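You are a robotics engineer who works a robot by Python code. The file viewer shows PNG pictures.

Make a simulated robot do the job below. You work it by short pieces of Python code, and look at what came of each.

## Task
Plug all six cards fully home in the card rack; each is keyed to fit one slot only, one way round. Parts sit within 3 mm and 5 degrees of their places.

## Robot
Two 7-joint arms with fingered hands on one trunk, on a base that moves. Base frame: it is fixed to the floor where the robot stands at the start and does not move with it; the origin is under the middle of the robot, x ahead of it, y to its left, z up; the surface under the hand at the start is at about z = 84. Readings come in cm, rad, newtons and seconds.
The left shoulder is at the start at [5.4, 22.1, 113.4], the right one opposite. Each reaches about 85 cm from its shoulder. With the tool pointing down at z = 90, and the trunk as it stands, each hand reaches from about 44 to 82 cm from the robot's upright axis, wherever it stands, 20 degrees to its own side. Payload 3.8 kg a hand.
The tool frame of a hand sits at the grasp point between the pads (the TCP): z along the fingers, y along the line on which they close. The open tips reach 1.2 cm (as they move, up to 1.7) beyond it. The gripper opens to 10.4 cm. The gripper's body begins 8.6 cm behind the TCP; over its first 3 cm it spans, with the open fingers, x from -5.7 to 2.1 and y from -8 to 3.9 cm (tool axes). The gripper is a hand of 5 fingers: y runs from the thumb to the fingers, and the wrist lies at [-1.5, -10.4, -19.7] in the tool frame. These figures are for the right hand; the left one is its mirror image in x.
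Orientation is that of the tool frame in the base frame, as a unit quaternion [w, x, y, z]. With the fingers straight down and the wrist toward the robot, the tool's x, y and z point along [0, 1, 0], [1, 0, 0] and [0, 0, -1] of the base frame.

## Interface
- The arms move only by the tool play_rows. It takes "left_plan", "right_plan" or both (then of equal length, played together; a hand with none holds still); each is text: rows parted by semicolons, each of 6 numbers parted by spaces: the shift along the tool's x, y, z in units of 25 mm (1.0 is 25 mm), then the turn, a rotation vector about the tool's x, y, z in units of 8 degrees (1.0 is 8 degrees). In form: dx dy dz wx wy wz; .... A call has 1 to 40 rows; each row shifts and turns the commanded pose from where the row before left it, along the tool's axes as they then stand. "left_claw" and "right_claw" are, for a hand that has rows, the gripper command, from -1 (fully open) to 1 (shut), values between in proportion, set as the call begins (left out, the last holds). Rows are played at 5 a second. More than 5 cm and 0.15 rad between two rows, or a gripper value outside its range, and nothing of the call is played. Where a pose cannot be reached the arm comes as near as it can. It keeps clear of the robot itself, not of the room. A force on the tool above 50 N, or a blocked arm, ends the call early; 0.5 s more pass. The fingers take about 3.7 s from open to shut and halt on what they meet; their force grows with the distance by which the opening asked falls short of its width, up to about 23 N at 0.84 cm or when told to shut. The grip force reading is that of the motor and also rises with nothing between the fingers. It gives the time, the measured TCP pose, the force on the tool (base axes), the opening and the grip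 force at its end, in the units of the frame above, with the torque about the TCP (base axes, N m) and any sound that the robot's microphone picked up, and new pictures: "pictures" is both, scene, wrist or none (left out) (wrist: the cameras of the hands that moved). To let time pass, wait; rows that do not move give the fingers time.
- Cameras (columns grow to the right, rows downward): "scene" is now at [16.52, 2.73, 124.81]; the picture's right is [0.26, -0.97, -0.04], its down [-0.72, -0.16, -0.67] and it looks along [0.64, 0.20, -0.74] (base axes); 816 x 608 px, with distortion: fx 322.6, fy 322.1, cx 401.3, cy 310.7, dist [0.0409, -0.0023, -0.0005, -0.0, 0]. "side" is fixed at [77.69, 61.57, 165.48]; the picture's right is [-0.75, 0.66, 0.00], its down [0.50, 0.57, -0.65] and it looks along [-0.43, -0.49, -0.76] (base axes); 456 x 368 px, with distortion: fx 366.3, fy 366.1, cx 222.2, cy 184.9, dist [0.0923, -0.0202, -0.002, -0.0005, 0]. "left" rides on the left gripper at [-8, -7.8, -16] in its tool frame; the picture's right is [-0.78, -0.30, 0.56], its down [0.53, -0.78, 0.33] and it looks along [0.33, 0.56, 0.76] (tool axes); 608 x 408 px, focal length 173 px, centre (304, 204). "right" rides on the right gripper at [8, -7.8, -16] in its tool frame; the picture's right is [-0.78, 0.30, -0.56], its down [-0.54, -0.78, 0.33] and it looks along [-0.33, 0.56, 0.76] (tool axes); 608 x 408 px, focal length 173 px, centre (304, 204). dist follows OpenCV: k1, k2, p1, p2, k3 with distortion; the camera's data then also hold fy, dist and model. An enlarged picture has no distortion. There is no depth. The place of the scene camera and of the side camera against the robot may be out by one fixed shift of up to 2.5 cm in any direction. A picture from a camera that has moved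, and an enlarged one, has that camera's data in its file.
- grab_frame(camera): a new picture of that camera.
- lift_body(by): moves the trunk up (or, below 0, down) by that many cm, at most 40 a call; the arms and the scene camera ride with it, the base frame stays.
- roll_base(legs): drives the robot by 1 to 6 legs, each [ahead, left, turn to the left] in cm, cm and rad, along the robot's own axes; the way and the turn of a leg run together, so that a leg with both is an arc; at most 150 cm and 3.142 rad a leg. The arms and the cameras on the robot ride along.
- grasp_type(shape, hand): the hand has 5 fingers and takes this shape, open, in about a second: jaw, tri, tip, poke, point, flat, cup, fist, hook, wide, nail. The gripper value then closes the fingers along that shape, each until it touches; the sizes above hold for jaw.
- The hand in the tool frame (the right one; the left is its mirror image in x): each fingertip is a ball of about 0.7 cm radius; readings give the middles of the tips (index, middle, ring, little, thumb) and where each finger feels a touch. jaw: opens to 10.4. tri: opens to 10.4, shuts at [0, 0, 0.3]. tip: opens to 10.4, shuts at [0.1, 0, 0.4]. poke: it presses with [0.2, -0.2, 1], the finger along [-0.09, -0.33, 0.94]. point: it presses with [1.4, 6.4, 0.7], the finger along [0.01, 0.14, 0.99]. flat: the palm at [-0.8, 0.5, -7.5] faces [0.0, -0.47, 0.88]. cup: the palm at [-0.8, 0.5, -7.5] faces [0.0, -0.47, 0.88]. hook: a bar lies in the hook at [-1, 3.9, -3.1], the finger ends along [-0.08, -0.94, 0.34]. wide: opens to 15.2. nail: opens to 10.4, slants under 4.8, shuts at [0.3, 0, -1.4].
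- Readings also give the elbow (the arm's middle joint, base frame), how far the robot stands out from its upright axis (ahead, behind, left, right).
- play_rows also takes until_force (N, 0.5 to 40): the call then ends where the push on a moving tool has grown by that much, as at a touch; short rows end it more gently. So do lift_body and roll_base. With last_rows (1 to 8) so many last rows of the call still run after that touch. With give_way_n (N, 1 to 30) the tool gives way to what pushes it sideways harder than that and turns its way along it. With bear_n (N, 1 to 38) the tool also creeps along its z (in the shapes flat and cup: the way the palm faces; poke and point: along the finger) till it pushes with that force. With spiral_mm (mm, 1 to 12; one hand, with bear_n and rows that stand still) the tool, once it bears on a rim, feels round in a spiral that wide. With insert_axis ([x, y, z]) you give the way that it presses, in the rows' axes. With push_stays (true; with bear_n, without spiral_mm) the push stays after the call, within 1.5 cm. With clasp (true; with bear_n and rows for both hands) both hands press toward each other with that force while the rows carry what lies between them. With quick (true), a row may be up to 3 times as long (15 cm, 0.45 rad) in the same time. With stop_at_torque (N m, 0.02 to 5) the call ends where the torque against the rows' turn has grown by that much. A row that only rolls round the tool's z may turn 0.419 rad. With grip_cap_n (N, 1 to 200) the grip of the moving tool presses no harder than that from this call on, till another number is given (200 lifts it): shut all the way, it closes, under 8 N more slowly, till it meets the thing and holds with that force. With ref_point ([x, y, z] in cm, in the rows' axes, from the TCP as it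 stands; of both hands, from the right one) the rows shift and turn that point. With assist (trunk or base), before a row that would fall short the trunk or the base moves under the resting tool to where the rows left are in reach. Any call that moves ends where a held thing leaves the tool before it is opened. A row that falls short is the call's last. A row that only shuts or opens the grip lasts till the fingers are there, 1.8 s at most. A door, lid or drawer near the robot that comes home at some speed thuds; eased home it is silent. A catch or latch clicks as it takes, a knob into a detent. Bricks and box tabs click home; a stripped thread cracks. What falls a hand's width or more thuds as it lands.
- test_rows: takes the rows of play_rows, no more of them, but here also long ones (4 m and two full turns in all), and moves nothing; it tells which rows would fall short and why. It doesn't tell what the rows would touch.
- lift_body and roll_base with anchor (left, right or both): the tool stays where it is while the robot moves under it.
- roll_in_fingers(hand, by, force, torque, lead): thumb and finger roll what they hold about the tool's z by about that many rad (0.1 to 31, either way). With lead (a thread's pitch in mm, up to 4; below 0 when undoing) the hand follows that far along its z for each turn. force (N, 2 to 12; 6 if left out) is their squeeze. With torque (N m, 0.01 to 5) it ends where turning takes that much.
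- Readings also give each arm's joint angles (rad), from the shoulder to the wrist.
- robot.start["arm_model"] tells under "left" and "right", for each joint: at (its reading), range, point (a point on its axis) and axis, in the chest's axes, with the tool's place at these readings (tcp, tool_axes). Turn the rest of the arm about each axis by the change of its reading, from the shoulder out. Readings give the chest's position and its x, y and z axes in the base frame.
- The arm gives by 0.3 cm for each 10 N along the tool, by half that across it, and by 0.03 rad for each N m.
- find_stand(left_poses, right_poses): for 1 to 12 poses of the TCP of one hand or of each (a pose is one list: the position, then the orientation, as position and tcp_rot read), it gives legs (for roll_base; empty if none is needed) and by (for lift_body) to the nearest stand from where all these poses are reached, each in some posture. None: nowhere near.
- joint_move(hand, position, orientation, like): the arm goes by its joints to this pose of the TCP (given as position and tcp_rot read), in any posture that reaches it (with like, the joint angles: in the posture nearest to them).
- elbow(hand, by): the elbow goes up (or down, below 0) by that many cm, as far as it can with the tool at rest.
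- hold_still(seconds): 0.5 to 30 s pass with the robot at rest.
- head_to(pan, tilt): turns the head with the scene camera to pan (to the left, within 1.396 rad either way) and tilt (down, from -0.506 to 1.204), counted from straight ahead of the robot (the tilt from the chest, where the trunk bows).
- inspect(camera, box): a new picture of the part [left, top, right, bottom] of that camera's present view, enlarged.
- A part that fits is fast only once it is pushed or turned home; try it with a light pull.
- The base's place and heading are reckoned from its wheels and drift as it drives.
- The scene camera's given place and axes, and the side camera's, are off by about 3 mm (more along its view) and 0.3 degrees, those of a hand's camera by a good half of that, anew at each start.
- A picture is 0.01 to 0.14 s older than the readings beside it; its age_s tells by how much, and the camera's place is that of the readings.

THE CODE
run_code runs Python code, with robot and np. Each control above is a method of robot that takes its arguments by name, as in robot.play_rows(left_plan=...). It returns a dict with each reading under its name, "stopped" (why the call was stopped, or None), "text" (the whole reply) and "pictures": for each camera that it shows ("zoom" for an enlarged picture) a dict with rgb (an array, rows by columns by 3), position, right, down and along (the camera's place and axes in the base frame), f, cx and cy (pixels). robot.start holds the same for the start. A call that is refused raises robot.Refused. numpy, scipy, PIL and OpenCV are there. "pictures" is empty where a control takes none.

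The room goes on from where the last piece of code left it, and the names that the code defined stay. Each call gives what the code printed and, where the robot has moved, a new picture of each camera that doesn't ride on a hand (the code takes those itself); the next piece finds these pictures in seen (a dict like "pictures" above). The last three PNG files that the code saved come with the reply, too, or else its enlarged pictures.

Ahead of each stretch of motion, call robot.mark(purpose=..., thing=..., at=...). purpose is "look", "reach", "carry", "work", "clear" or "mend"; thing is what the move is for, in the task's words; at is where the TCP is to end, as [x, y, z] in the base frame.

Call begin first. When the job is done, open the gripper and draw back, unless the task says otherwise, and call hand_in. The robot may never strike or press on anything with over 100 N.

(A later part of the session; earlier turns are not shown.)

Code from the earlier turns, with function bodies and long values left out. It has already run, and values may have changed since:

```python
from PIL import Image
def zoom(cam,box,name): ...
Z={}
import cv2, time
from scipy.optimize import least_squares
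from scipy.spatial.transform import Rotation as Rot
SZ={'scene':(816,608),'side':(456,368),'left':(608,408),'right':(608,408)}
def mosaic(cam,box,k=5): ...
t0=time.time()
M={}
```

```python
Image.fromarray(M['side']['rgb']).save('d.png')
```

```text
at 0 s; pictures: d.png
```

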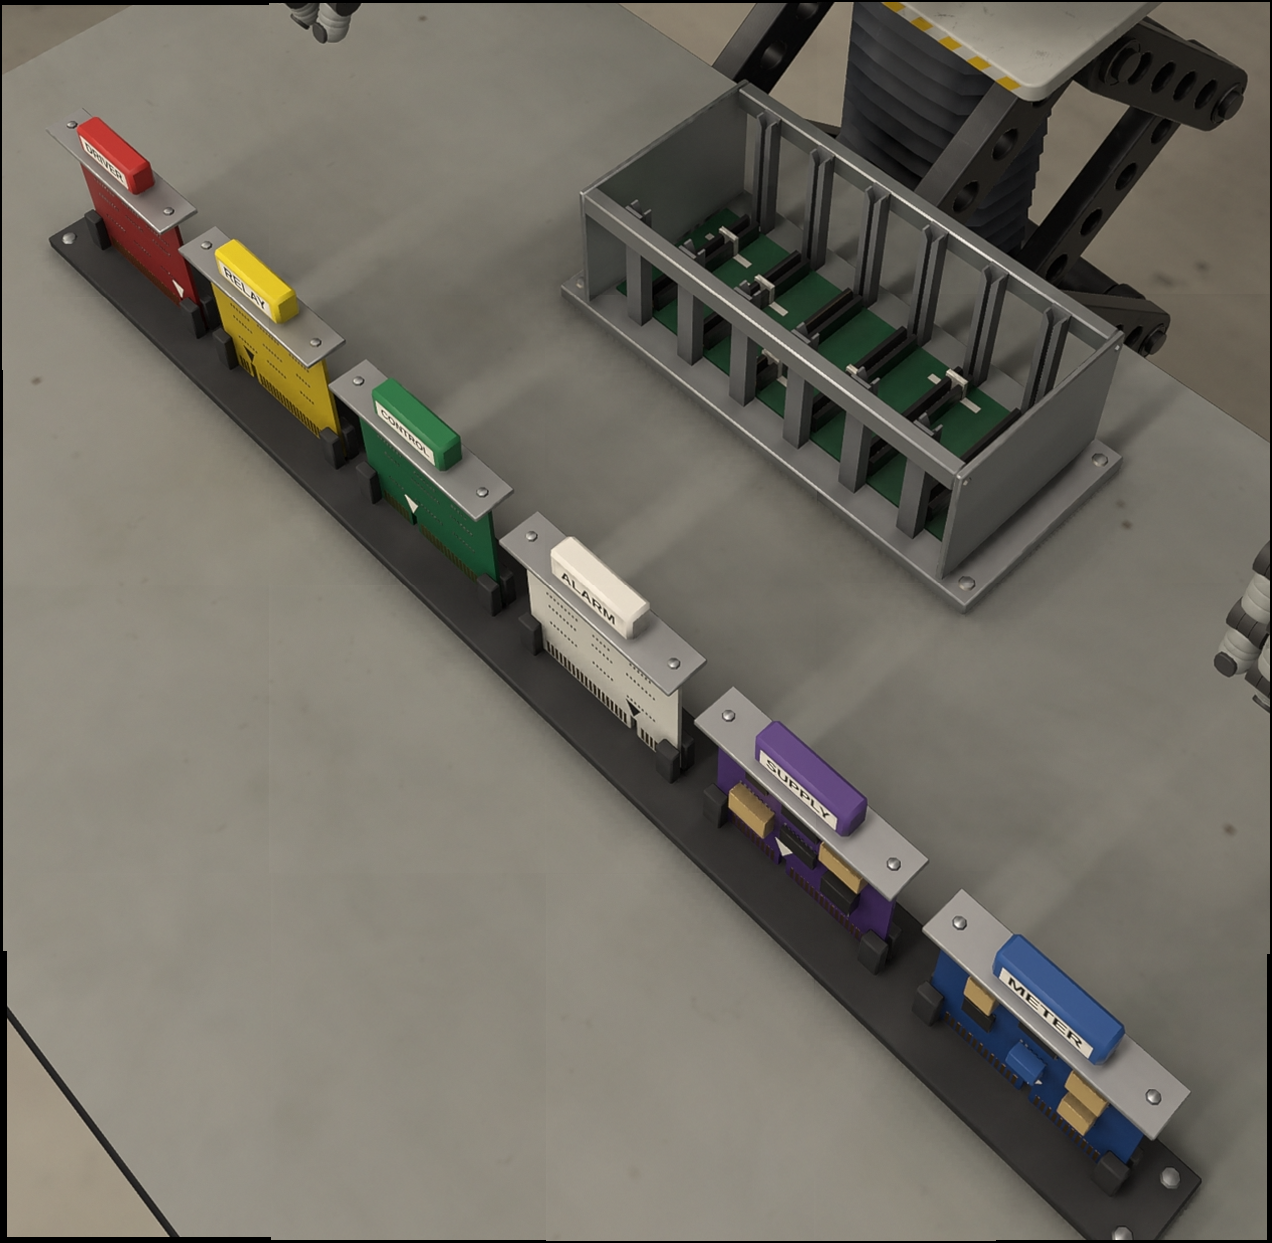

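```python
def camR(c):
    R=np.array([c['right'],c['down'],c['along']]).T
    U,_,Vt=np.linalg.svd(R); return U@Vt
def proj(c,P):
    q=(np.asarray(P,float)-c['position'])@camR(c)
    return np.stack([c['cx']+c['f']*q[...,0]/q[...,2],c['cy']+c['f']*q[...,1]/q[...,2]],-1)
def ray(c,uv):
    d=camR(c)@np.array([(uv[0]-c['cx'])/c['f'],(uv[1]-c['cy'])/c['f'],1]);return d/np.linalg.norm(d)
def onplane(c,uv,p0,n=(0,0,1)):
    n=np.array(n,float); p0=np.array([0,0,p0]) if np.isscalar(p0) else np.array(p0)
    d=ray(c,uv);return c['position']+d*((p0-c['position'])@n)/(d@n)
def tri(obs):
    A=np.zeros((3,3));b=np.zeros(3)
    for c,uv in obs:
        d=ray(c,uv);Q=np.eye(3)-np.outer(d,d);A+=Q;b+=Q@c['position']
    return np.linalg.solve(A,b)
a=lambda u,v:(u,v+300);b=lambda u,v:(u+1200,v+300);c_=lambda u,v:(u,v+900)
O={'scene':dict(bL=a(170,130),bR=a(412,152),pL=a(504,160),pR=a(766,184),wL=a(864,195),wR=a(1150,220),gL=a(1259,230.5),gR=b(369,258),yL=b(488,269),yR=b(827,299),rL=b(958,311),rR=b(1329,345),hNL=a(250,364),
 k1=c_(630,350),k3=c_(902,448),k4=c_(1092,383),k5=c_(1204,557),k6=c_(1362,644),s1=c_(714,381),s3=c_(984,478),s4=c_(1168,414),s5=c_(1284,587),s6=c_(1442,673),spA=c_(138,131),cFR=c_(1628,358)),
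'right':dict(bR=(33,126),pL=(201,216),pR=(580,419),wL=(696,484),wR=(972,631),gL=(1060,678),gR=(1268,789),yL=(1336,825),yR=(1499,912),rL=(1553,941),k1=(195,1146),k2=(207,1382),k3=(508,1272),k4=(716,1226),k5=(770,1378),k6=(875,1445),s1=(308,1158),s2=(324,1377),s3=(592,1275),s4=(779,1231),s5=(832,1374),s6=(929,1438)),
'left':dict(bL=(105,1024),bR=(264,901),pL=(329,850),pR=(525,698),wL=(608,637),wR=(855,445),gL=(959,366),gR=(1279,117),yL=(1416,11),hNL=(187,1123),FL=(888,1120),NL=(1227,1443),k2=(1535,1211),k3=(1550,1008),s1=(1195,1115),s2=(1571,1180),s3=(1582,987),spA=(461,1321),spB=(1036,1431)),
'side':dict(rR=(72,124),rL=(169,211),yR=(206,245),yL=(316,342),gR=(358,381),gL=(483,492),wR=(531,536),wL=(674,663),pR=(728,715),pL=(893,863),bR=(959,923),bL=(1153,1097),hNL=(1170,1177),FL=(966,583),NL=(1100,460),k2=(957,375),k6=(729,233),k5=(764,282),spA=(1229,829),spB=(1127,525),cFR=(561,287))}
names=sorted({n for o in O.values() for n in o})
cams=list(O)
P0={n:tri([(M[k],O[k][n]) for k in cams if n in O[k]]) for n in names}
def adj(c,x):
    d=dict(c);R=Rot.from_rotvec(x[3:6]).as_matrix()@camR(c)
    d['position']=c['position']+x[:3];d['right'],d['down'],d['along']=R.T;return d
def res(x):
    r=[]
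    P=dict(zip(names,x[24:].reshape(-1,3)))
    for i,k in enumerate(cams):
        xc=x[6*i:6*i+6];c=adj(M[k],xc)
        ns=list(O[k]); r+=list(((proj(c,np.array([P[n] for n in ns]))-np.array([O[k][n] for n in ns]))/1.0).ravel())
        sp,sr=(1.5,0.3) if k in('scene','side') else (0.17,0.17)
        r+=list(xc[:3]/sp)+list(xc[3:]/np.radians(sr))
    zs=np.array([P[a+b][2] for a in 'bpwgyr' for b in 'LR']);r+=list((zs-zs.mean())/0.02)
    zs=np.array([P['s%d'%i][2] for i in range(1,7)]);r+=list((zs-zs.mean())/0.02)
    return np.array(r)
s=least_squares(res,np.r_[np.zeros(24),np.array([P0[n] for n in names]).ravel()])
np.set_printoptions(precision=3,suppress=True,linewidth=150)
print(s.cost,len(s.fun),np.abs(s.fun).max())
C={}
for i,k in enumerate(cams):
    print(k,s.x[6*i:6*i+3],np.degrees(s.x[6*i+3:6*i+6]));C[k]=adj(M[k],s.x[6*i:6*i+6])
P=dict(zip(names,s.x[24:].reshape(-1,3)))
for n in names: print(n,P[n])
X0=s.x[:24].copy()
```

```text
13.709150779992717 216 1.2291195917508162
scene [-0.369 -0.278 -1.121] [ 0.239  0.073 -0.133]
right [ 0.135  0.009 -0.14 ] [-0.143 -0.011 -0.054]
left [-0.134 -0.01   0.169] [ 0.081 -0.032 -0.085]
side [ 0.263  0.313 -1.17 ] [-0.01  -0.055  0.356]
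FL [33.017 33.502 84.557]
NL [21.911 32.852 84.522]
bL [49.372 56.644 93.735]
bR [49.932 47.393 93.735]
cFR [35.861  4.298 84.368]
gL [51.575 18.606 93.736]
gR [52.169  9.345 93.736]
hNL [47.545 58.45  84.36 ]
k1 [29.233 29.012 86.255]
k2 [24.654 24.716 86.226]
k3 [28.531 20.897 86.265]
k4 [31.161 16.986 86.303]
k5 [27.813 12.809 86.207]
k6 [26.857  8.719 86.225]
pL [50.134 43.962 93.744]
pR [50.697 34.708 93.741]
rL [53.146 -6.763 93.74 ]
rR [ 53.707 -16.02   93.739]
s1 [29.518 27.349 84.746]
s2 [24.931 23.001 84.752]
s3 [28.798 19.216 84.755]
s4 [31.453 15.338 84.753]
s5 [28.081 11.107 84.749]
s6 [27.124  7.008 84.749]
spA [33.061 50.421 83.579]
spB [23.405 36.194 83.537]
wL [50.791 31.292 93.743]
wR [51.392 22.019 93.739]
yL [52.361  5.929 93.743]
yR [52.956 -3.341 93.738]
at 0 s; pictures: none, as the robot has not moved
```

```python
TH=np.arctan2(P['rR'][0]-P['bL'][0],P['bL'][1]-P['rR'][1]);print(np.degrees(TH))
U=np.array([np.cos(TH),np.sin(TH),0]);V=np.array([-np.sin(TH),np.cos(TH),0]);W=np.array([0,0,1.])
def rect(c,o,ex,ey,xr,yr,s=60,grid=1,gain=1.0):
    xs=np.arange(xr[0],xr[1],1/s);ys=np.arange(yr[0],yr[1],1/s)
    G=o+xs[None,:,None]*ex+ys[:,None,None]*ey
    uv=proj(c,G).astype(np.float32)
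    im=cv2.remap(c['rgb'],uv[...,0],uv[...,1],cv2.INTER_CUBIC)
    if gain!=1: im=(255*(im/255.)**(1/gain)).astype(np.uint8)
    im=np.ascontiguousarray(im)
    if grid:
        ov=im.copy()
        for x in np.arange(np.ceil(xr[0]/grid)*grid,xr[1],grid):
            X=int(round((x-xr[0])*s));cv2.line(ov,(X,0),(X,im.shape[0]),(0,255,255),1)
            cv2.putText(im,'%g'%x,(X+2,12),0,0.4,(255,0,0),1)
        for y in np.arange(np.ceil(yr[0]/grid)*grid,yr[1],grid):
            Y=int(round((y-yr[0])*s));cv2.line(ov,(0,Y),(im.shape[1],Y),(0,255,255),1)
            cv2.putText(im,'%g'%y,(2,Y-2),0,0.4,(255,0,0),1)
        im=cv2.addWeighted(im,0.75,ov,0.25,0)
    return im
CC={k:(P[k+'L']+P[k+'R'])/2 for k in 'bpwgyr'}
for k in CC: print(k,CC[k],CC[k]@U,CC[k]@V)
for i in range(1,7): print(i,P['k%d'%i]@U,P['k%d'%i]@V,P['s%d'%i]@U,P['s%d'%i]@V)
print((P['FL']+P['NL'])/2@U)
ims=[rect(C['scene'],CC[k]-0.1*U,-V,-W,(-6.5,6.5),(-3,10.5),s=45,gain=1.6) for k in 'bpwgyr']
Image.fromarray(np.vstack([np.hstack(ims[:3]),np.hstack(ims[3:])])).save('a.png')
RC=((P['FL']+P['NL'])/2@U)*U+np.mean([P['k%d'%i]@V for i in range(1,7)])*V
print(RC)
Image.fromarray(rect(C['right'],RC+84.75*W,-V,-U,(-14,14),(-7,7),s=55,gain=1.4)).save('b.png')
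```

```text
3.413978254981228
b [49.652 52.018 93.735] 52.66125578115523 48.96941056646982
p [50.415 39.335 93.743] 52.668126438354065 36.26314077731288
w [51.092 26.656 93.741] 52.588310472612314 23.56606101704909
g [51.872 13.975 93.736] 52.61191770033958 10.861717358489932
y [52.659  1.294 93.74 ] 52.64229651027174 -1.8443039924963793
r [ 53.426 -11.392  93.74 ] 52.652966332910786 -14.552860706409614
1 30.908877345695167 27.220161788962137 31.094587582693492 25.542166997098786
2 26.08171227623384 23.203886562038925 26.256323418108927 21.47552714429357
3 29.724547074109452 19.161150683224704 29.8911977020124 17.466772713233116
4 32.11733998441542 15.100088298275118 32.310453424875746 13.438136982797083
5 28.526713387640623 11.130361675871962 28.69305967323254 9.415028800350733
6 27.32880302782865 7.103927500202044 27.49326646689467 5.380461645235808
29.39092112169535
[28.317 18.873  0.   ]
at 0 s; pictures: a.png, b.png
```

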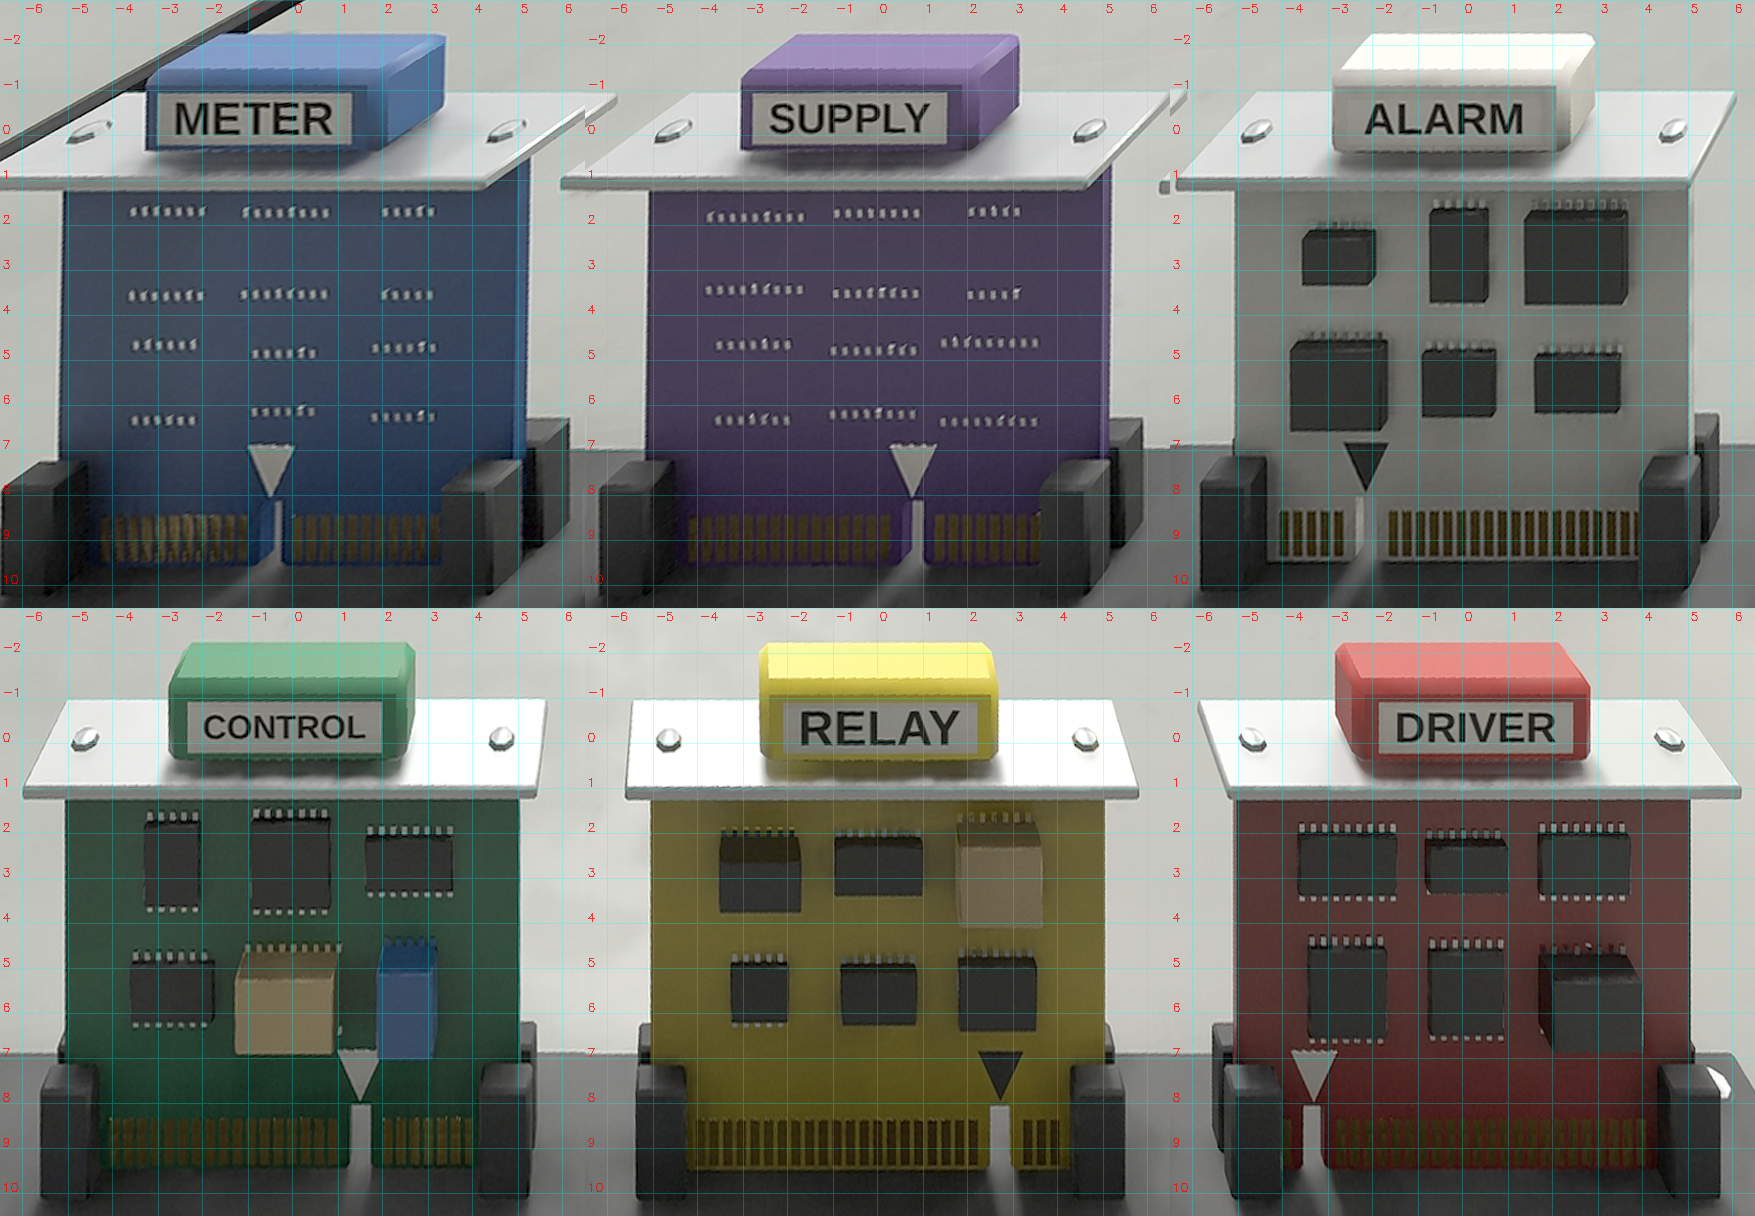

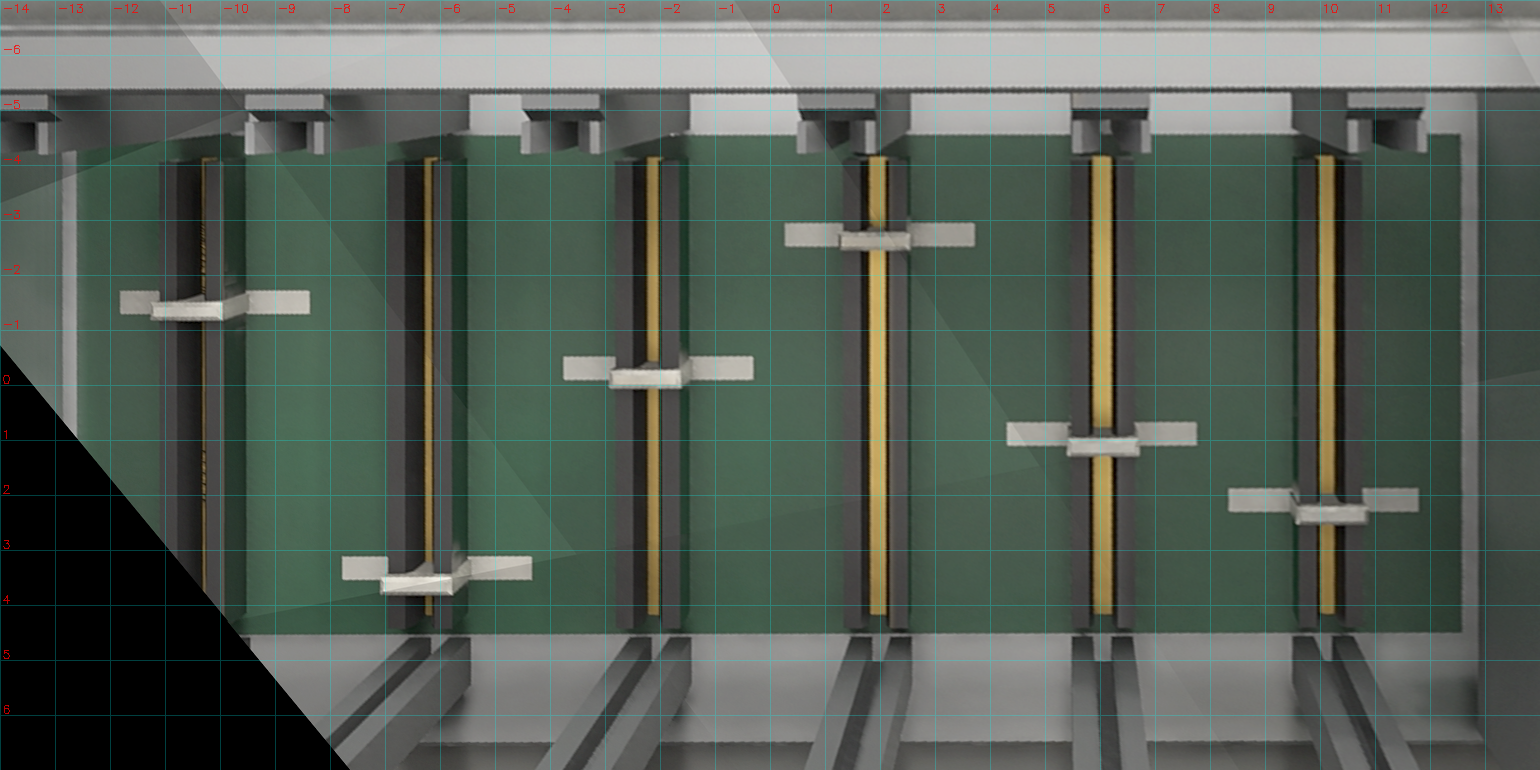

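```python
R0=np.array([[0,1,0],[1,0,0],[0,0,-1.]]).T
def Ryaw(deg): return Rot.from_euler('z',deg,degrees=True).as_matrix()@R0
def quat(R):
    q=Rot.from_matrix(R).as_quat();return [float(q[3]),float(q[0]),float(q[1]),float(q[2])]
def Rq(q): return Rot.from_quat([q[1],q[2],q[3],q[0]]).as_matrix()
SL={i:RC+V*(4.025*(3.5-i)) for i in range(1,7)}
th=np.degrees(TH)
def pose(p,z,yaw): return [float(p[0]),float(p[1]),z]+quat(Ryaw(yaw))
L=[pose(CC[k],z,th) for k in 'bp' for z in (95,104)]+[pose(SL[i],z,th-90) for i in (3,5) for z in (95,107)]
Rr=[pose(CC[k],z,th) for k in 'wr' for z in (95,104)]+[pose(SL[i],z,th+90) for i in (1,2,4,6) for z in (95,107)]
print(robot.find_stand(left_poses=L,right_poses=Rr))
print(robot.find_stand(left_poses=L))
print(robot.find_stand(right_poses=Rr))
# rack geometry
def T(**k):
    p=tri([(C[c],uv) for c,uv in k.items()]); 
    e=[np.linalg.norm(proj(C[c],p)-uv) for c,uv in k.items()]
    return np.array([(p-RC)@U,(p-RC)@V,p[2]]),np.round(e,1)
print('far right top corner',T(scene=c_(1563,165),right=(1129,1217),side=(581,194)))
print('far left top corner',T(scene=c_(497,15),right=(48,886),left=(940,997),side=(960,480)))
print('near right top corner',T(scene=c_(1450,800),right=(895,1735),side=(741,82)))
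print('near left top corner',T(scene=c_(118,524),left=(1535,1484),side=(1124,334)))
```

```text
{'stopped': None, 'text': 'legs: [[0.0, 0.0, 0.262]]\nby: 0.0', 'legs': [[0.0, 0.0, 0.262]], 'by': 0.0, 'pictures': {}}
{'stopped': None, 'text': 'legs: []\nby: 10.0', 'legs': [], 'by': 10.0, 'pictures': {}}
{'stopped': None, 'text': 'legs: [[0.0, 15.0, 0.0]]\nby: 0.0', 'legs': [[0.0, 15.0, 0.0]], 'by': 0.0, 'pictures': {}}
far right top corner (array([  6.469, -13.187,  93.251]), array([1.4, 1.6, 1.5]))
far left top corner (array([ 6.411, 13.263, 93.321]), array([1. , 3. , 2.1, 1. ]))
near right top corner (array([ -6.283, -13.24 ,  93.254]), array([6. , 6.7, 3.1]))
near left top corner (array([-6.398, 13.242, 93.378]), array([1.3, 3.3, 0.7]))
at 0 s; pictures: scene, side
```

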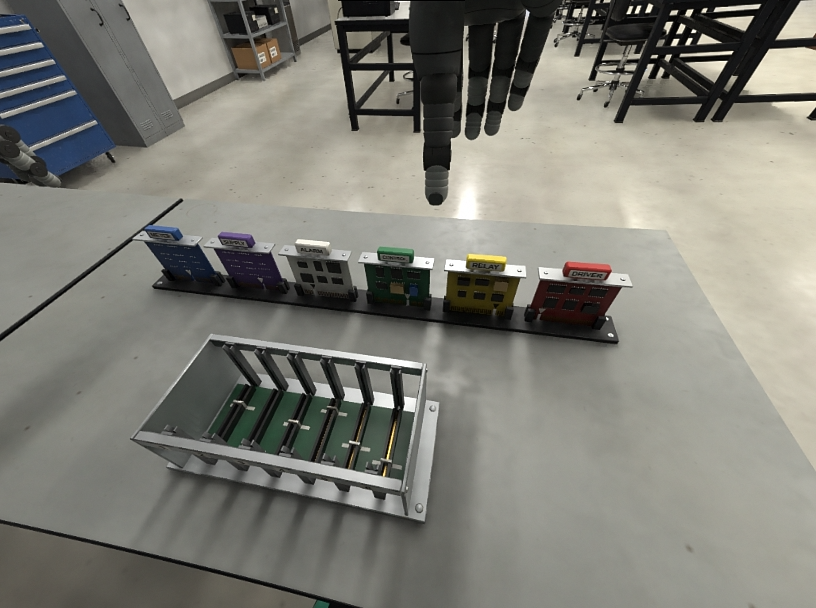

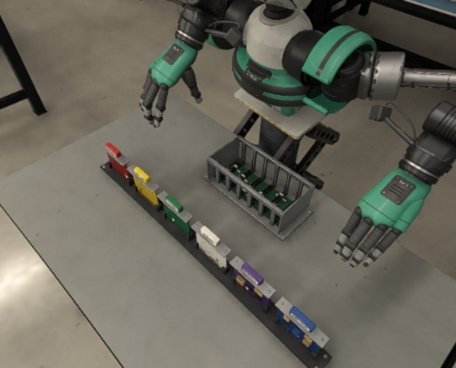

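```python
AM=robot.start['arm_model']
def rodr(a,t):
    K=np.array([[0,-a[2],a[1]],[a[2],0,-a[0]],[-a[1],a[0],0]]);return np.eye(3)+np.sin(t)*K+(1-np.cos(t))*K@K
AMn={h:dict(at=np.array(m['at']),pt=np.array(m['point']),ax=np.array([np.array(a)/np.linalg.norm(a) for a in m['axis']]),tcp=np.array(m['tcp']),R=np.array(m['tool_axes']).T,rng=np.array(m['range'])) for h,m in AM.items()}
def fk(h,q):
    m=AMn[h];R=np.eye(3);t=np.zeros(3);pts=[];axs=[]
    for i in range(7):
        p=m['pt'][i];pts.append(R@p+t);axs.append(R@m['ax'][i])
        Ri=rodr(m['ax'][i],q[i]-m['at'][i]);t=t+R@(p-Ri@p);R=R@Ri
    return R@m['tcp']+t,R@m['R'],np.array(pts),np.array(axs)
def ik(h,q,p,R,it=40):
    q=q.copy();rng=AMn[h]['rng'];mid=rng.mean(1);half=(rng[:,1]-rng[:,0])/2
    for _ in range(it):
        pp,RR,pts,axs=fk(h,q)
        e=np.r_[(p-pp)/30,Rot.from_matrix(R@RR.T).as_rotvec()]
        J=np.vstack([np.cross(axs,pp-pts).T/30,axs.T])
        Ji=J.T@np.linalg.inv(J@J.T+1e-3*np.eye(6))
        g=-((q-mid)/half)**5*0.15
        dq=Ji@e+(np.eye(7)-Ji@J)@g
        n=np.abs(dq).max()
        if n>0.3:dq*=0.3/n
        q=np.clip(q+dq,rng[:,0],rng[:,1])
    return q,np.linalg.norm(e),np.min(half-np.abs(q-mid)),np.linalg.svd(J)[1][-1],pts
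CH=np.array(robot.start['chest axes']).T;CP=np.array(robot.start['chest position'])
def evalstand(dx,dy,dz,turn=0,verb=False):
    Rc=Rot.from_euler('z',turn).as_matrix()@CH;pc=CP+[dx,dy,dz];out=[]
    for h,ps in (('left',L),('right',Rr)):
        q=AMn[h]['at'];o=[]
        for p in ps:
            q,e,mg,sv,pts=ik(h,q,Rc.T@(np.array(p[:3])-pc),Rc.T@Rq(p[3:]),25)
            o.append((e,mg,sv))
            if verb:print(h,np.round(p[:3],1),q,round(e,3),round(mg,2),round(sv,2),Rc@pts[3]+pc)
        o=np.array(o);out+=[o[:,0].max(),o[:,1].min(),o[:,2].min()]
    return np.array(out)
for dx in (0,-5,-10):
  for dy in (14,19):
    for dz in (0,8,16):
        print(dx,dy,dz,evalstand(dx,dy,dz,0.06))
ims=[rect(C[k],RC+93.0*W,-V,-U,(-14,14),(-7,7),s=55,gain=1.3) for k in ('scene','right')]
Image.fromarray(np.vstack(ims)).save('a.png')
```

```text
0 14 0 [0.    0.017 0.352 0.401 0.    0.323]
0 14 8 [0.    0.035 0.329 0.483 0.    0.236]
0 14 16 [0.    0.021 0.281 0.468 0.    0.116]
0 19 0 [0.    0.068 0.372 0.562 0.    0.242]
0 19 8 [0.    0.085 0.343 0.703 0.    0.239]
0 19 16 [0.    0.071 0.319 0.789 0.    0.163]
-5 14 0 [0.    0.195 0.387 0.504 0.    0.352]
-5 14 8 [0.    0.211 0.348 0.608 0.    0.263]
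-5 14 16 [0.    0.198 0.294 0.671 0.    0.139]
-5 19 0 [0.    0.24  0.406 0.629 0.    0.322]
-5 19 8 [0.    0.255 0.368 0.771 0.    0.265]
-5 19 16 [0.    0.243 0.328 0.872 0.    0.104]
-10 14 0 [0.    0.383 0.374 0.609 0.    0.292]
-10 14 8 [0.    0.397 0.346 0.717 0.    0.3  ]
-10 14 16 [0.    0.386 0.294 0.818 0.    0.228]
-10 19 0 [0.    0.424 0.396 0.714 0.    0.335]
-10 19 8 [0.    0.438 0.371 0.846 0.    0.289]
-10 19 16 [0.    0.427 0.323 0.966 0.    0.231]
at 0 s; pictures: a.png
```

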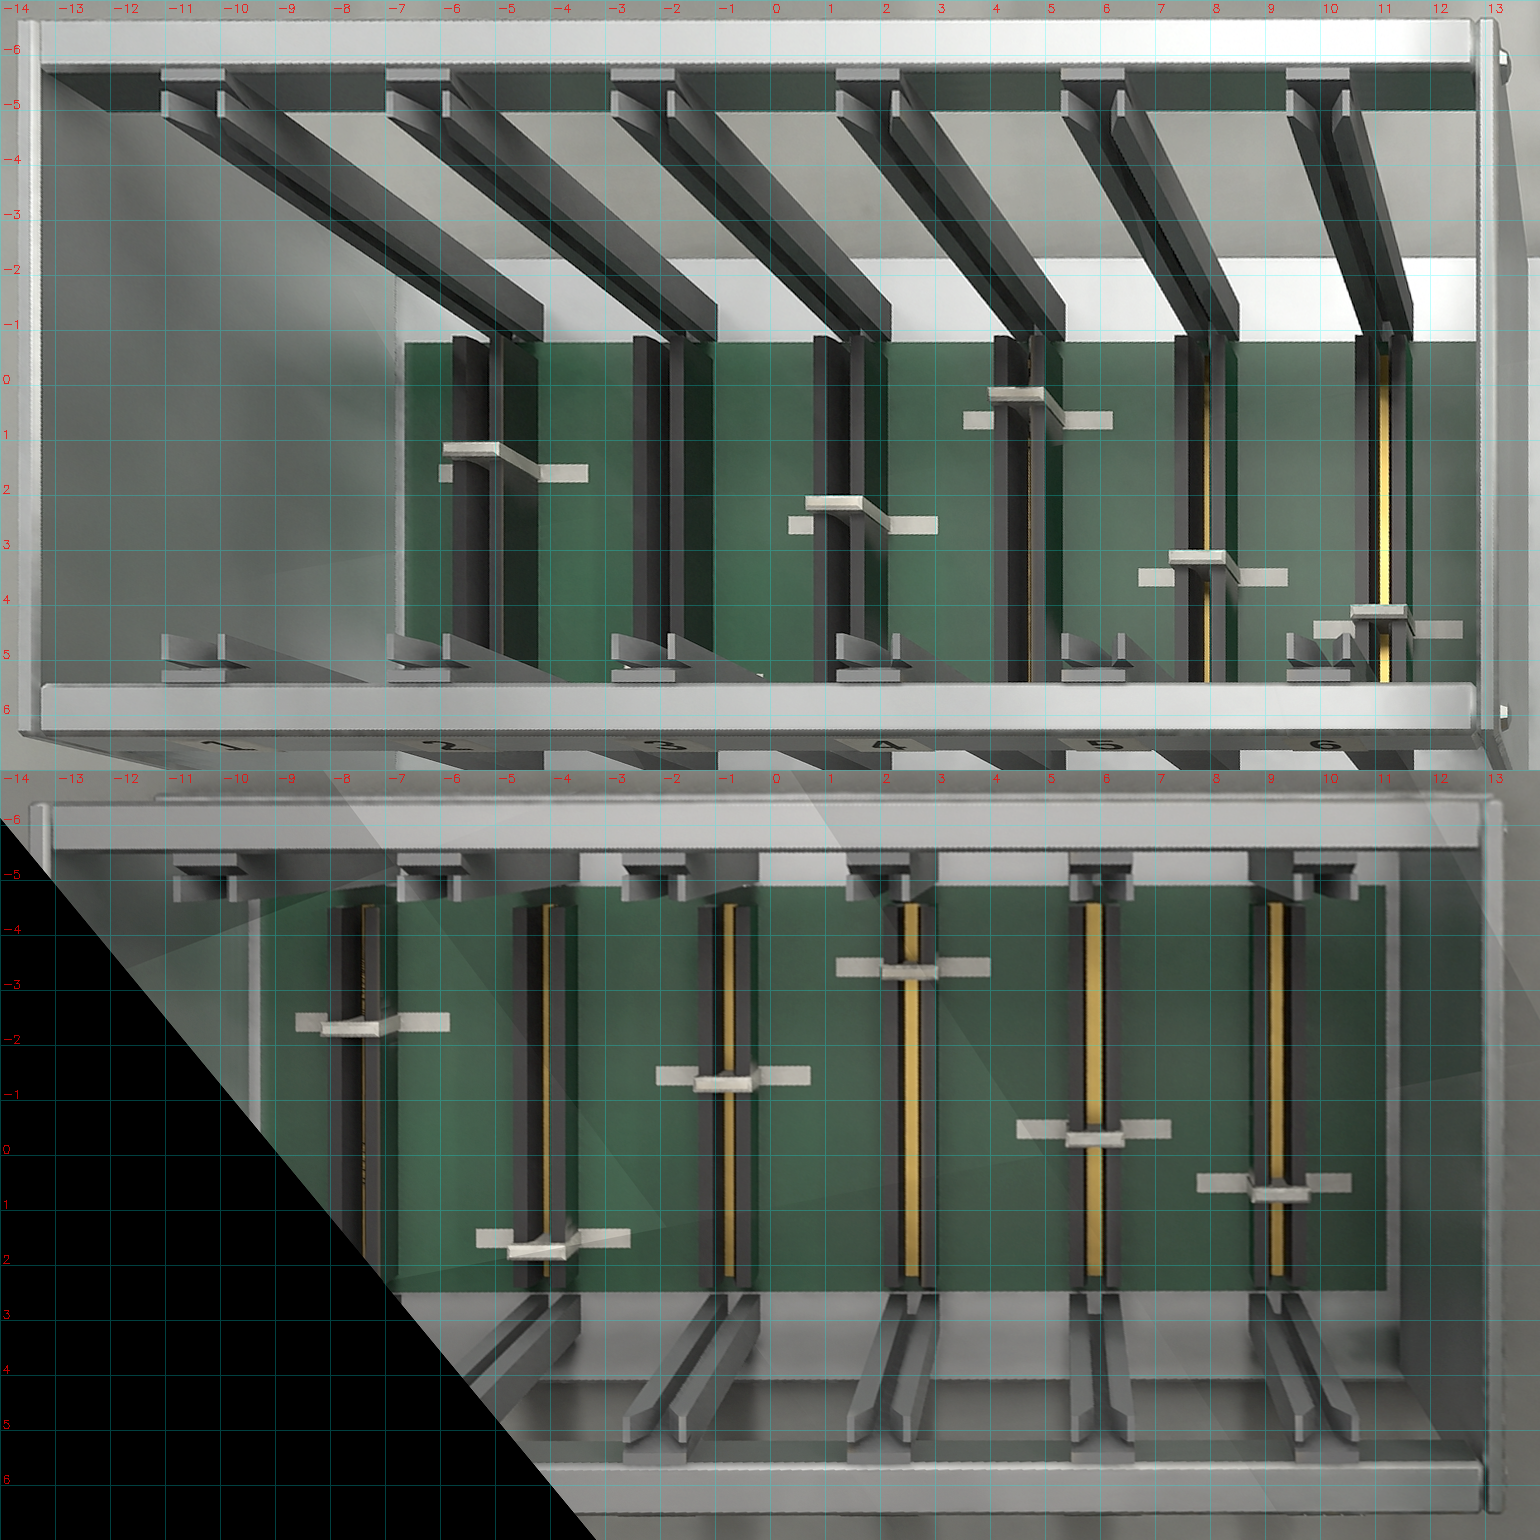

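```python
p=robot.grab_frame(camera='side')['pictures']['side']
Image.fromarray((255*(p['rgb']/255.)**0.6).astype(np.uint8)).resize((1368,1104),Image.LANCZOS).save('a.png')
for uv in [(352,28),(400,30),(456,50),(340,150),(456,100),(320,120),(330,190)]:
    print(uv,onplane(p,uv,0),onplane(p,uv,84))
p=robot.grab_frame(camera='left')['pictures']['left']
for uv in [(420,407),(607,360),(200,407),(180,380),(600,375)]:
    print(uv,onplane(p,uv,0),onplane(p,uv,83.6))
print(evalstand(-10,19,0,0.06,True))
```

```text
(352, 28) [-232.063 -109.219    0.   ] [-74.828 -22.524  84.   ]
(400, 30) [-262.336  -77.711    0.   ] [-89.734  -7.01   84.   ]
(456, 50) [-267.117  -26.63     0.   ] [-92.088  18.142  84.   ]
(340, 150) [-91.431 -16.569   0.   ] [-5.583 23.095 84.   ]
(456, 100) [-198.832    7.287    0.   ] [-58.466  34.842  84.   ]
(320, 120) [-105.266  -44.165    0.   ] [-12.395   9.508  84.   ]
(330, 190) [-59.766   0.192   0.   ] [10.009 31.348 84.   ]
(420, 407) [-18.226  78.148   0.   ] [12.342 54.004 83.6  ]
(607, 360) [-13.504   9.207   0.   ] [13.877 31.599 83.6  ]
(200, 407) [ -0.25  259.144   0.   ] [ 18.185 112.826  83.6  ]
(180, 380) [ 22.766 296.262   0.   ] [ 25.665 124.889  83.6  ]
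(600, 375) [-16.741  14.031  -0.   ] [12.825 33.167 83.6  ]
left [49.7 52.  95. ] [ 1.286  0.994 -0.957  1.65   1.01  -1.266  0.564] 0.0 0.74 0.4 [  9.643  65.505 107.263]
left [ 49.7  52.  104. ] [ 1.535  0.973 -1.017  1.595  1.13  -1.409  0.529] 0.0 0.6 0.4 [ 11.184  65.157 111.361]
left [50.4 39.3 95. ] [ 1.479  0.779 -1.216  1.682  0.927 -1.336  0.866] 0.0 0.67 0.42 [ 15.239  61.216 108.805]
left [ 50.4  39.3 104. ] [ 1.707  0.758 -1.254  1.627  1.093 -1.438  0.824] 0.0 0.57 0.42 [ 16.142  60.759 113.837]
left [28.2 20.9 95. ] [ 1.447  0.754 -1.239  2.089  1.644 -1.168 -0.3  ] 0.0 0.42 0.43 [ 15.551  60.659 107.957]
left [ 28.2  20.9 107. ] [ 1.666  0.681 -1.103  1.995  1.858 -1.351 -0.224] 0.0 0.52 0.47 [ 17.478  59.13  113.259]
left [28.7 12.8 95. ] [ 1.505  0.491 -1.312  1.951  1.542 -1.144 -0.161] 0.0 0.56 0.41 [ 19.991  54.199 108.204]
left [ 28.7  12.8 107. ] [ 1.714  0.428 -1.17   1.859  1.753 -1.311 -0.117] 0.0 0.65 0.44 [ 21.192  52.658 114.207]
right [51.1 26.7 95. ] [ 1.907  0.219 -1.771  1.37  -1.983  1.208 -1.867] 0.0 0.62 0.34 [ 25.679  -4.548 118.031]
right [ 51.1  26.7 104. ] [ 2.049  0.205 -1.708  1.311 -1.834  1.3   -1.978] 0.0 0.61 0.33 [ 24.698  -4.173 122.258]
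right [ 53.4 -11.4  95. ] [ 1.837  1.138 -1.675  1.597 -1.846  0.995 -2.589] 0.0 0.41 0.34 [ 13.098 -27.109 114.786]
right [ 53.4 -11.4 104. ] [ 1.931  1.103 -1.548  1.542 -1.768  1.197 -2.668] 0.0 0.33 0.37 [ 13.668 -26.529 116.698]
right [27.7 28.9 95. ] [ 1.57   0.525 -1.374  1.961 -1.548  1.093 -3.002] 0.313 0.0 0.4 [ 23.924 -13.292 109.881]
right [ 27.7  28.9 107. ] [ 1.588  0.391 -1.034  1.871 -1.481  1.428 -3.002] 0.25 0.0 0.46 [ 25.13   -9.888 111.08 ]
right [28.  24.9 95. ] [ 1.442  0.631 -1.236  2.033 -1.563  1.187 -3.002] 0.377 0.0 0.43 [ 22.086 -16.24  107.222]
right [ 28.   24.9 107. ] [ 1.501  0.476 -0.928  1.943 -1.471  1.503 -3.002] 0.286 0.0 0.48 [ 24.127 -12.451 109.123]
right [28.4 16.9 95. ] [ 1.177  0.804 -0.929  2.125 -1.536  1.351 -3.002] 0.536 0.0 0.47 [ 17.539 -20.945 103.454]
right [ 28.4  16.9 107. ] [ 1.303  0.601 -0.666  2.036 -1.44   1.675 -3.002] 0.382 0.0 0.48 [ 21.462 -16.339 105.235]
right [28.9  8.8 95. ] [ 0.854  0.867 -0.52   2.143 -1.508  1.554 -3.002] 0.714 0.0 0.39 [ 12.847 -23.165  99.75 ]
right [ 28.9   8.8 107. ] [ 1.109  0.657 -0.37   2.059 -1.406  1.869 -3.002] 0.499 0.0 0.45 [ 18.709 -18.491 101.906]
[0.    0.424 0.396 0.714 0.    0.335]
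at 0 s; pictures: a.png
```

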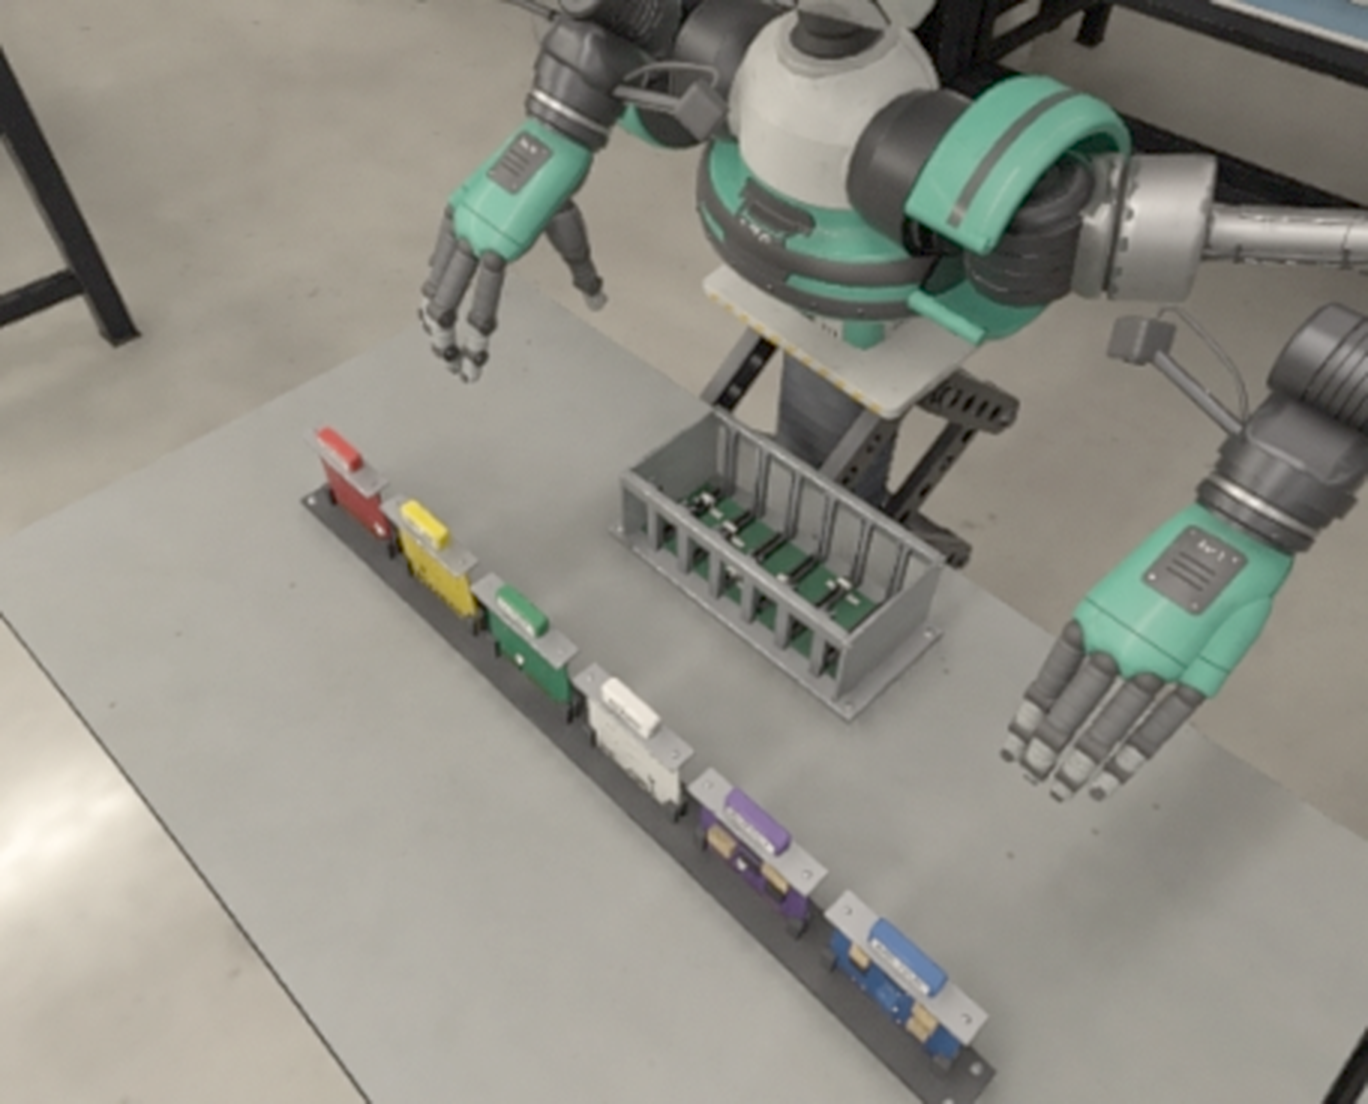

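```python
robot.mark(purpose='reach',thing='CONTROL card',at=[51.9,14.0,95.0])
r=robot.roll_base(legs=[[-10,18,0]])
print(r['text'])
r=robot.head_to(pan=0.0,tilt=0.68)
S=r
print(r['text'])
```

```text
t: 2.7
left_position: [24.78, 68.33, 108.03]
left_tcp_rot: [0.001, 0.708, 0.707, 0.0]
left_contact_force: [-0.2, 0.8, 0.1]
left_ft_torque: [0.05, 0.0, -0.01]
left_gripper_width: 10.39
left_finger_force: 0.0
left_shape: jaw
left_fingertips: [[-0.62, 5.74, 0.19], [1.07, 5.9, 0.43], [2.76, 6.04, 0.02], [4.29, 5.77, -1.81], [-0.02, -5.85, 0.17]]
left_joint angles: [1.449, 2.129, -0.974, 2.023, 1.883, -1.178, -0.026]
left_elbow: [-16.93, 66.56, 118.58]
right_position: [32.48, 23.99, 113.04]
right_tcp_rot: [0.0, 0.707, 0.707, 0.0]
right_contact_force: [0.4, -0.1, -1.1]
right_ft_torque: [0.03, 0.0, -0.04]
right_gripper_width: 10.35
right_finger_force: 0.1
right_shape: jaw
right_fingertips: [[0.64, 5.75, 0.24], [-1.04, 5.87, 0.48], [-2.8, 5.86, -0.07], [-4.36, 5.75, -1.88], [-0.04, -5.92, 0.24]]
right_joint angles: [2.21, 0.298, -1.438, 1.836, -1.698, 1.693, -1.621]
right_elbow: [20.76, -9.68, 127.03]
trunk travel left (down, up): [-21.3, 24.3]
robot x, y, heading: [-10.1, 18.36, 0.0]
stands out: [50.3, 39.2, 56.5, 33.3]
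chest position: [-8.58, 18.11, 114.03]
chest axes: [[0.9879, -0.0021, -0.1552], [0.0022, 1.0, 0.0003], [0.1552, -0.0006, 0.9879]]
head pan, tilt: [0.262, 0.682]
t: 3.9
left_position: [24.77, 68.36, 108.02]
left_tcp_rot: [0.001, 0.708, 0.707, 0.0]
left_contact_force: [-0.3, 0.0, -0.1]
left_ft_torque: [0.01, -0.02, 0.0]
left_gripper_width: 10.39
left_finger_force: 0.0
left_shape: jaw
left_fingertips: [[-0.62, 5.74, 0.19], [1.07, 5.9, 0.43], [2.76, 6.04, 0.02], [4.29, 5.77, -1.81], [-0.02, -5.85, 0.17]]
left_joint angles: [1.449, 2.129, -0.974, 2.023, 1.883, -1.178, -0.026]
left_elbow: [-16.93, 66.56, 118.58]
right_position: [32.46, 24.02, 113.05]
right_tcp_rot: [0.0, 0.707, 0.707, 0.0]
right_contact_force: [-0.4, 0.3, -0.8]
right_ft_torque: [0.03, 0.04, 0.01]
right_gripper_width: 10.35
right_finger_force: 0.0
right_shape: jaw
right_fingertips: [[0.64, 5.75, 0.24], [-1.04, 5.87, 0.48], [-2.8, 5.86, -0.07], [-4.36, 5.75, -1.88], [-0.04, -5.92, 0.24]]
right_joint angles: [2.21, 0.298, -1.438, 1.836, -1.698, 1.693, -1.621]
right_elbow: [20.76, -9.68, 127.03]
trunk travel left (down, up): [-21.3, 24.3]
robot x, y, heading: [-10.09, 18.35, 0.0]
stands out: [50.3, 39.2, 56.5, 33.3]
chest position: [-8.6, 18.14, 114.03]
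chest axes: [[0.9879, -0.0021, -0.155], [0.0021, 1.0, -0.0001], [0.155, -0.0002, 0.9879]]
head pan, tilt: [-0.002, 0.682]
at 4 s; pictures: scene, side
```

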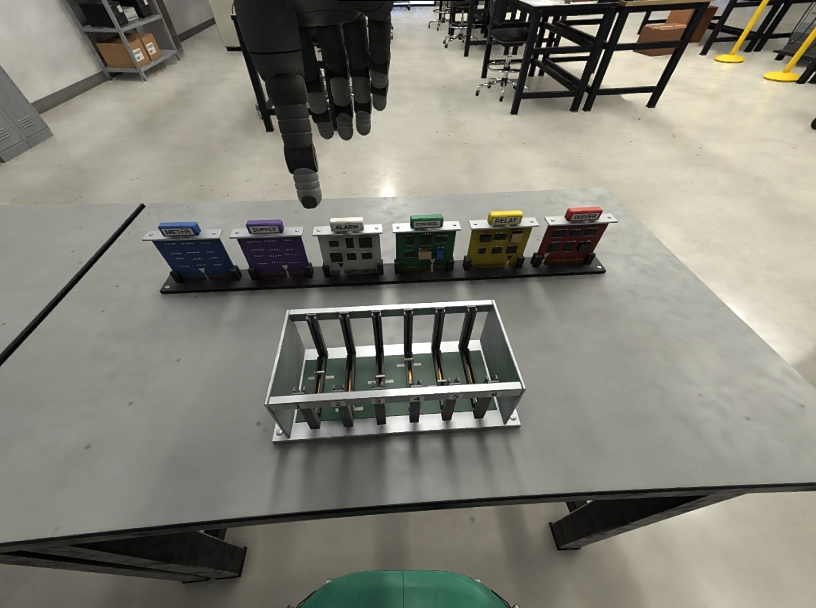

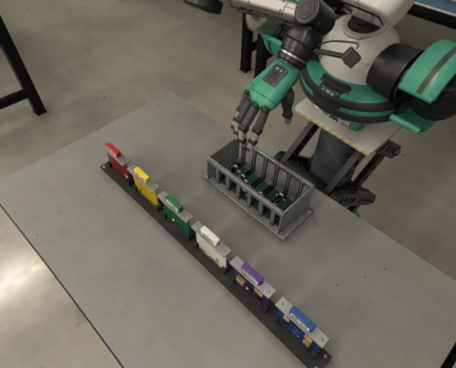

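```python
M2={}
M2['scene']=mosaic('scene',[135,195,625,450],4)
M2['right']=mosaic('right',[0,80,340,408],4)
M2['left']=mosaic('left',[330,0,608,300],4)
for k,v in M2.items(): print(k,v['rgb'].shape,v['f'],v['position']); Image.fromarray(v['rgb']).save('m_'+k+'.png')
```

```text
scene (1015, 1937, 3) 1290.9666666666667 [  6.75  18.07 124.76]
right (1312, 1360, 3) 690.4 [ 24.84  31.97 129.02]
left (1200, 1112, 3) 690.4 [ 17.29  60.39 123.92]
at 4 s; pictures: m_scene.png, m_right.png, m_left.png
```

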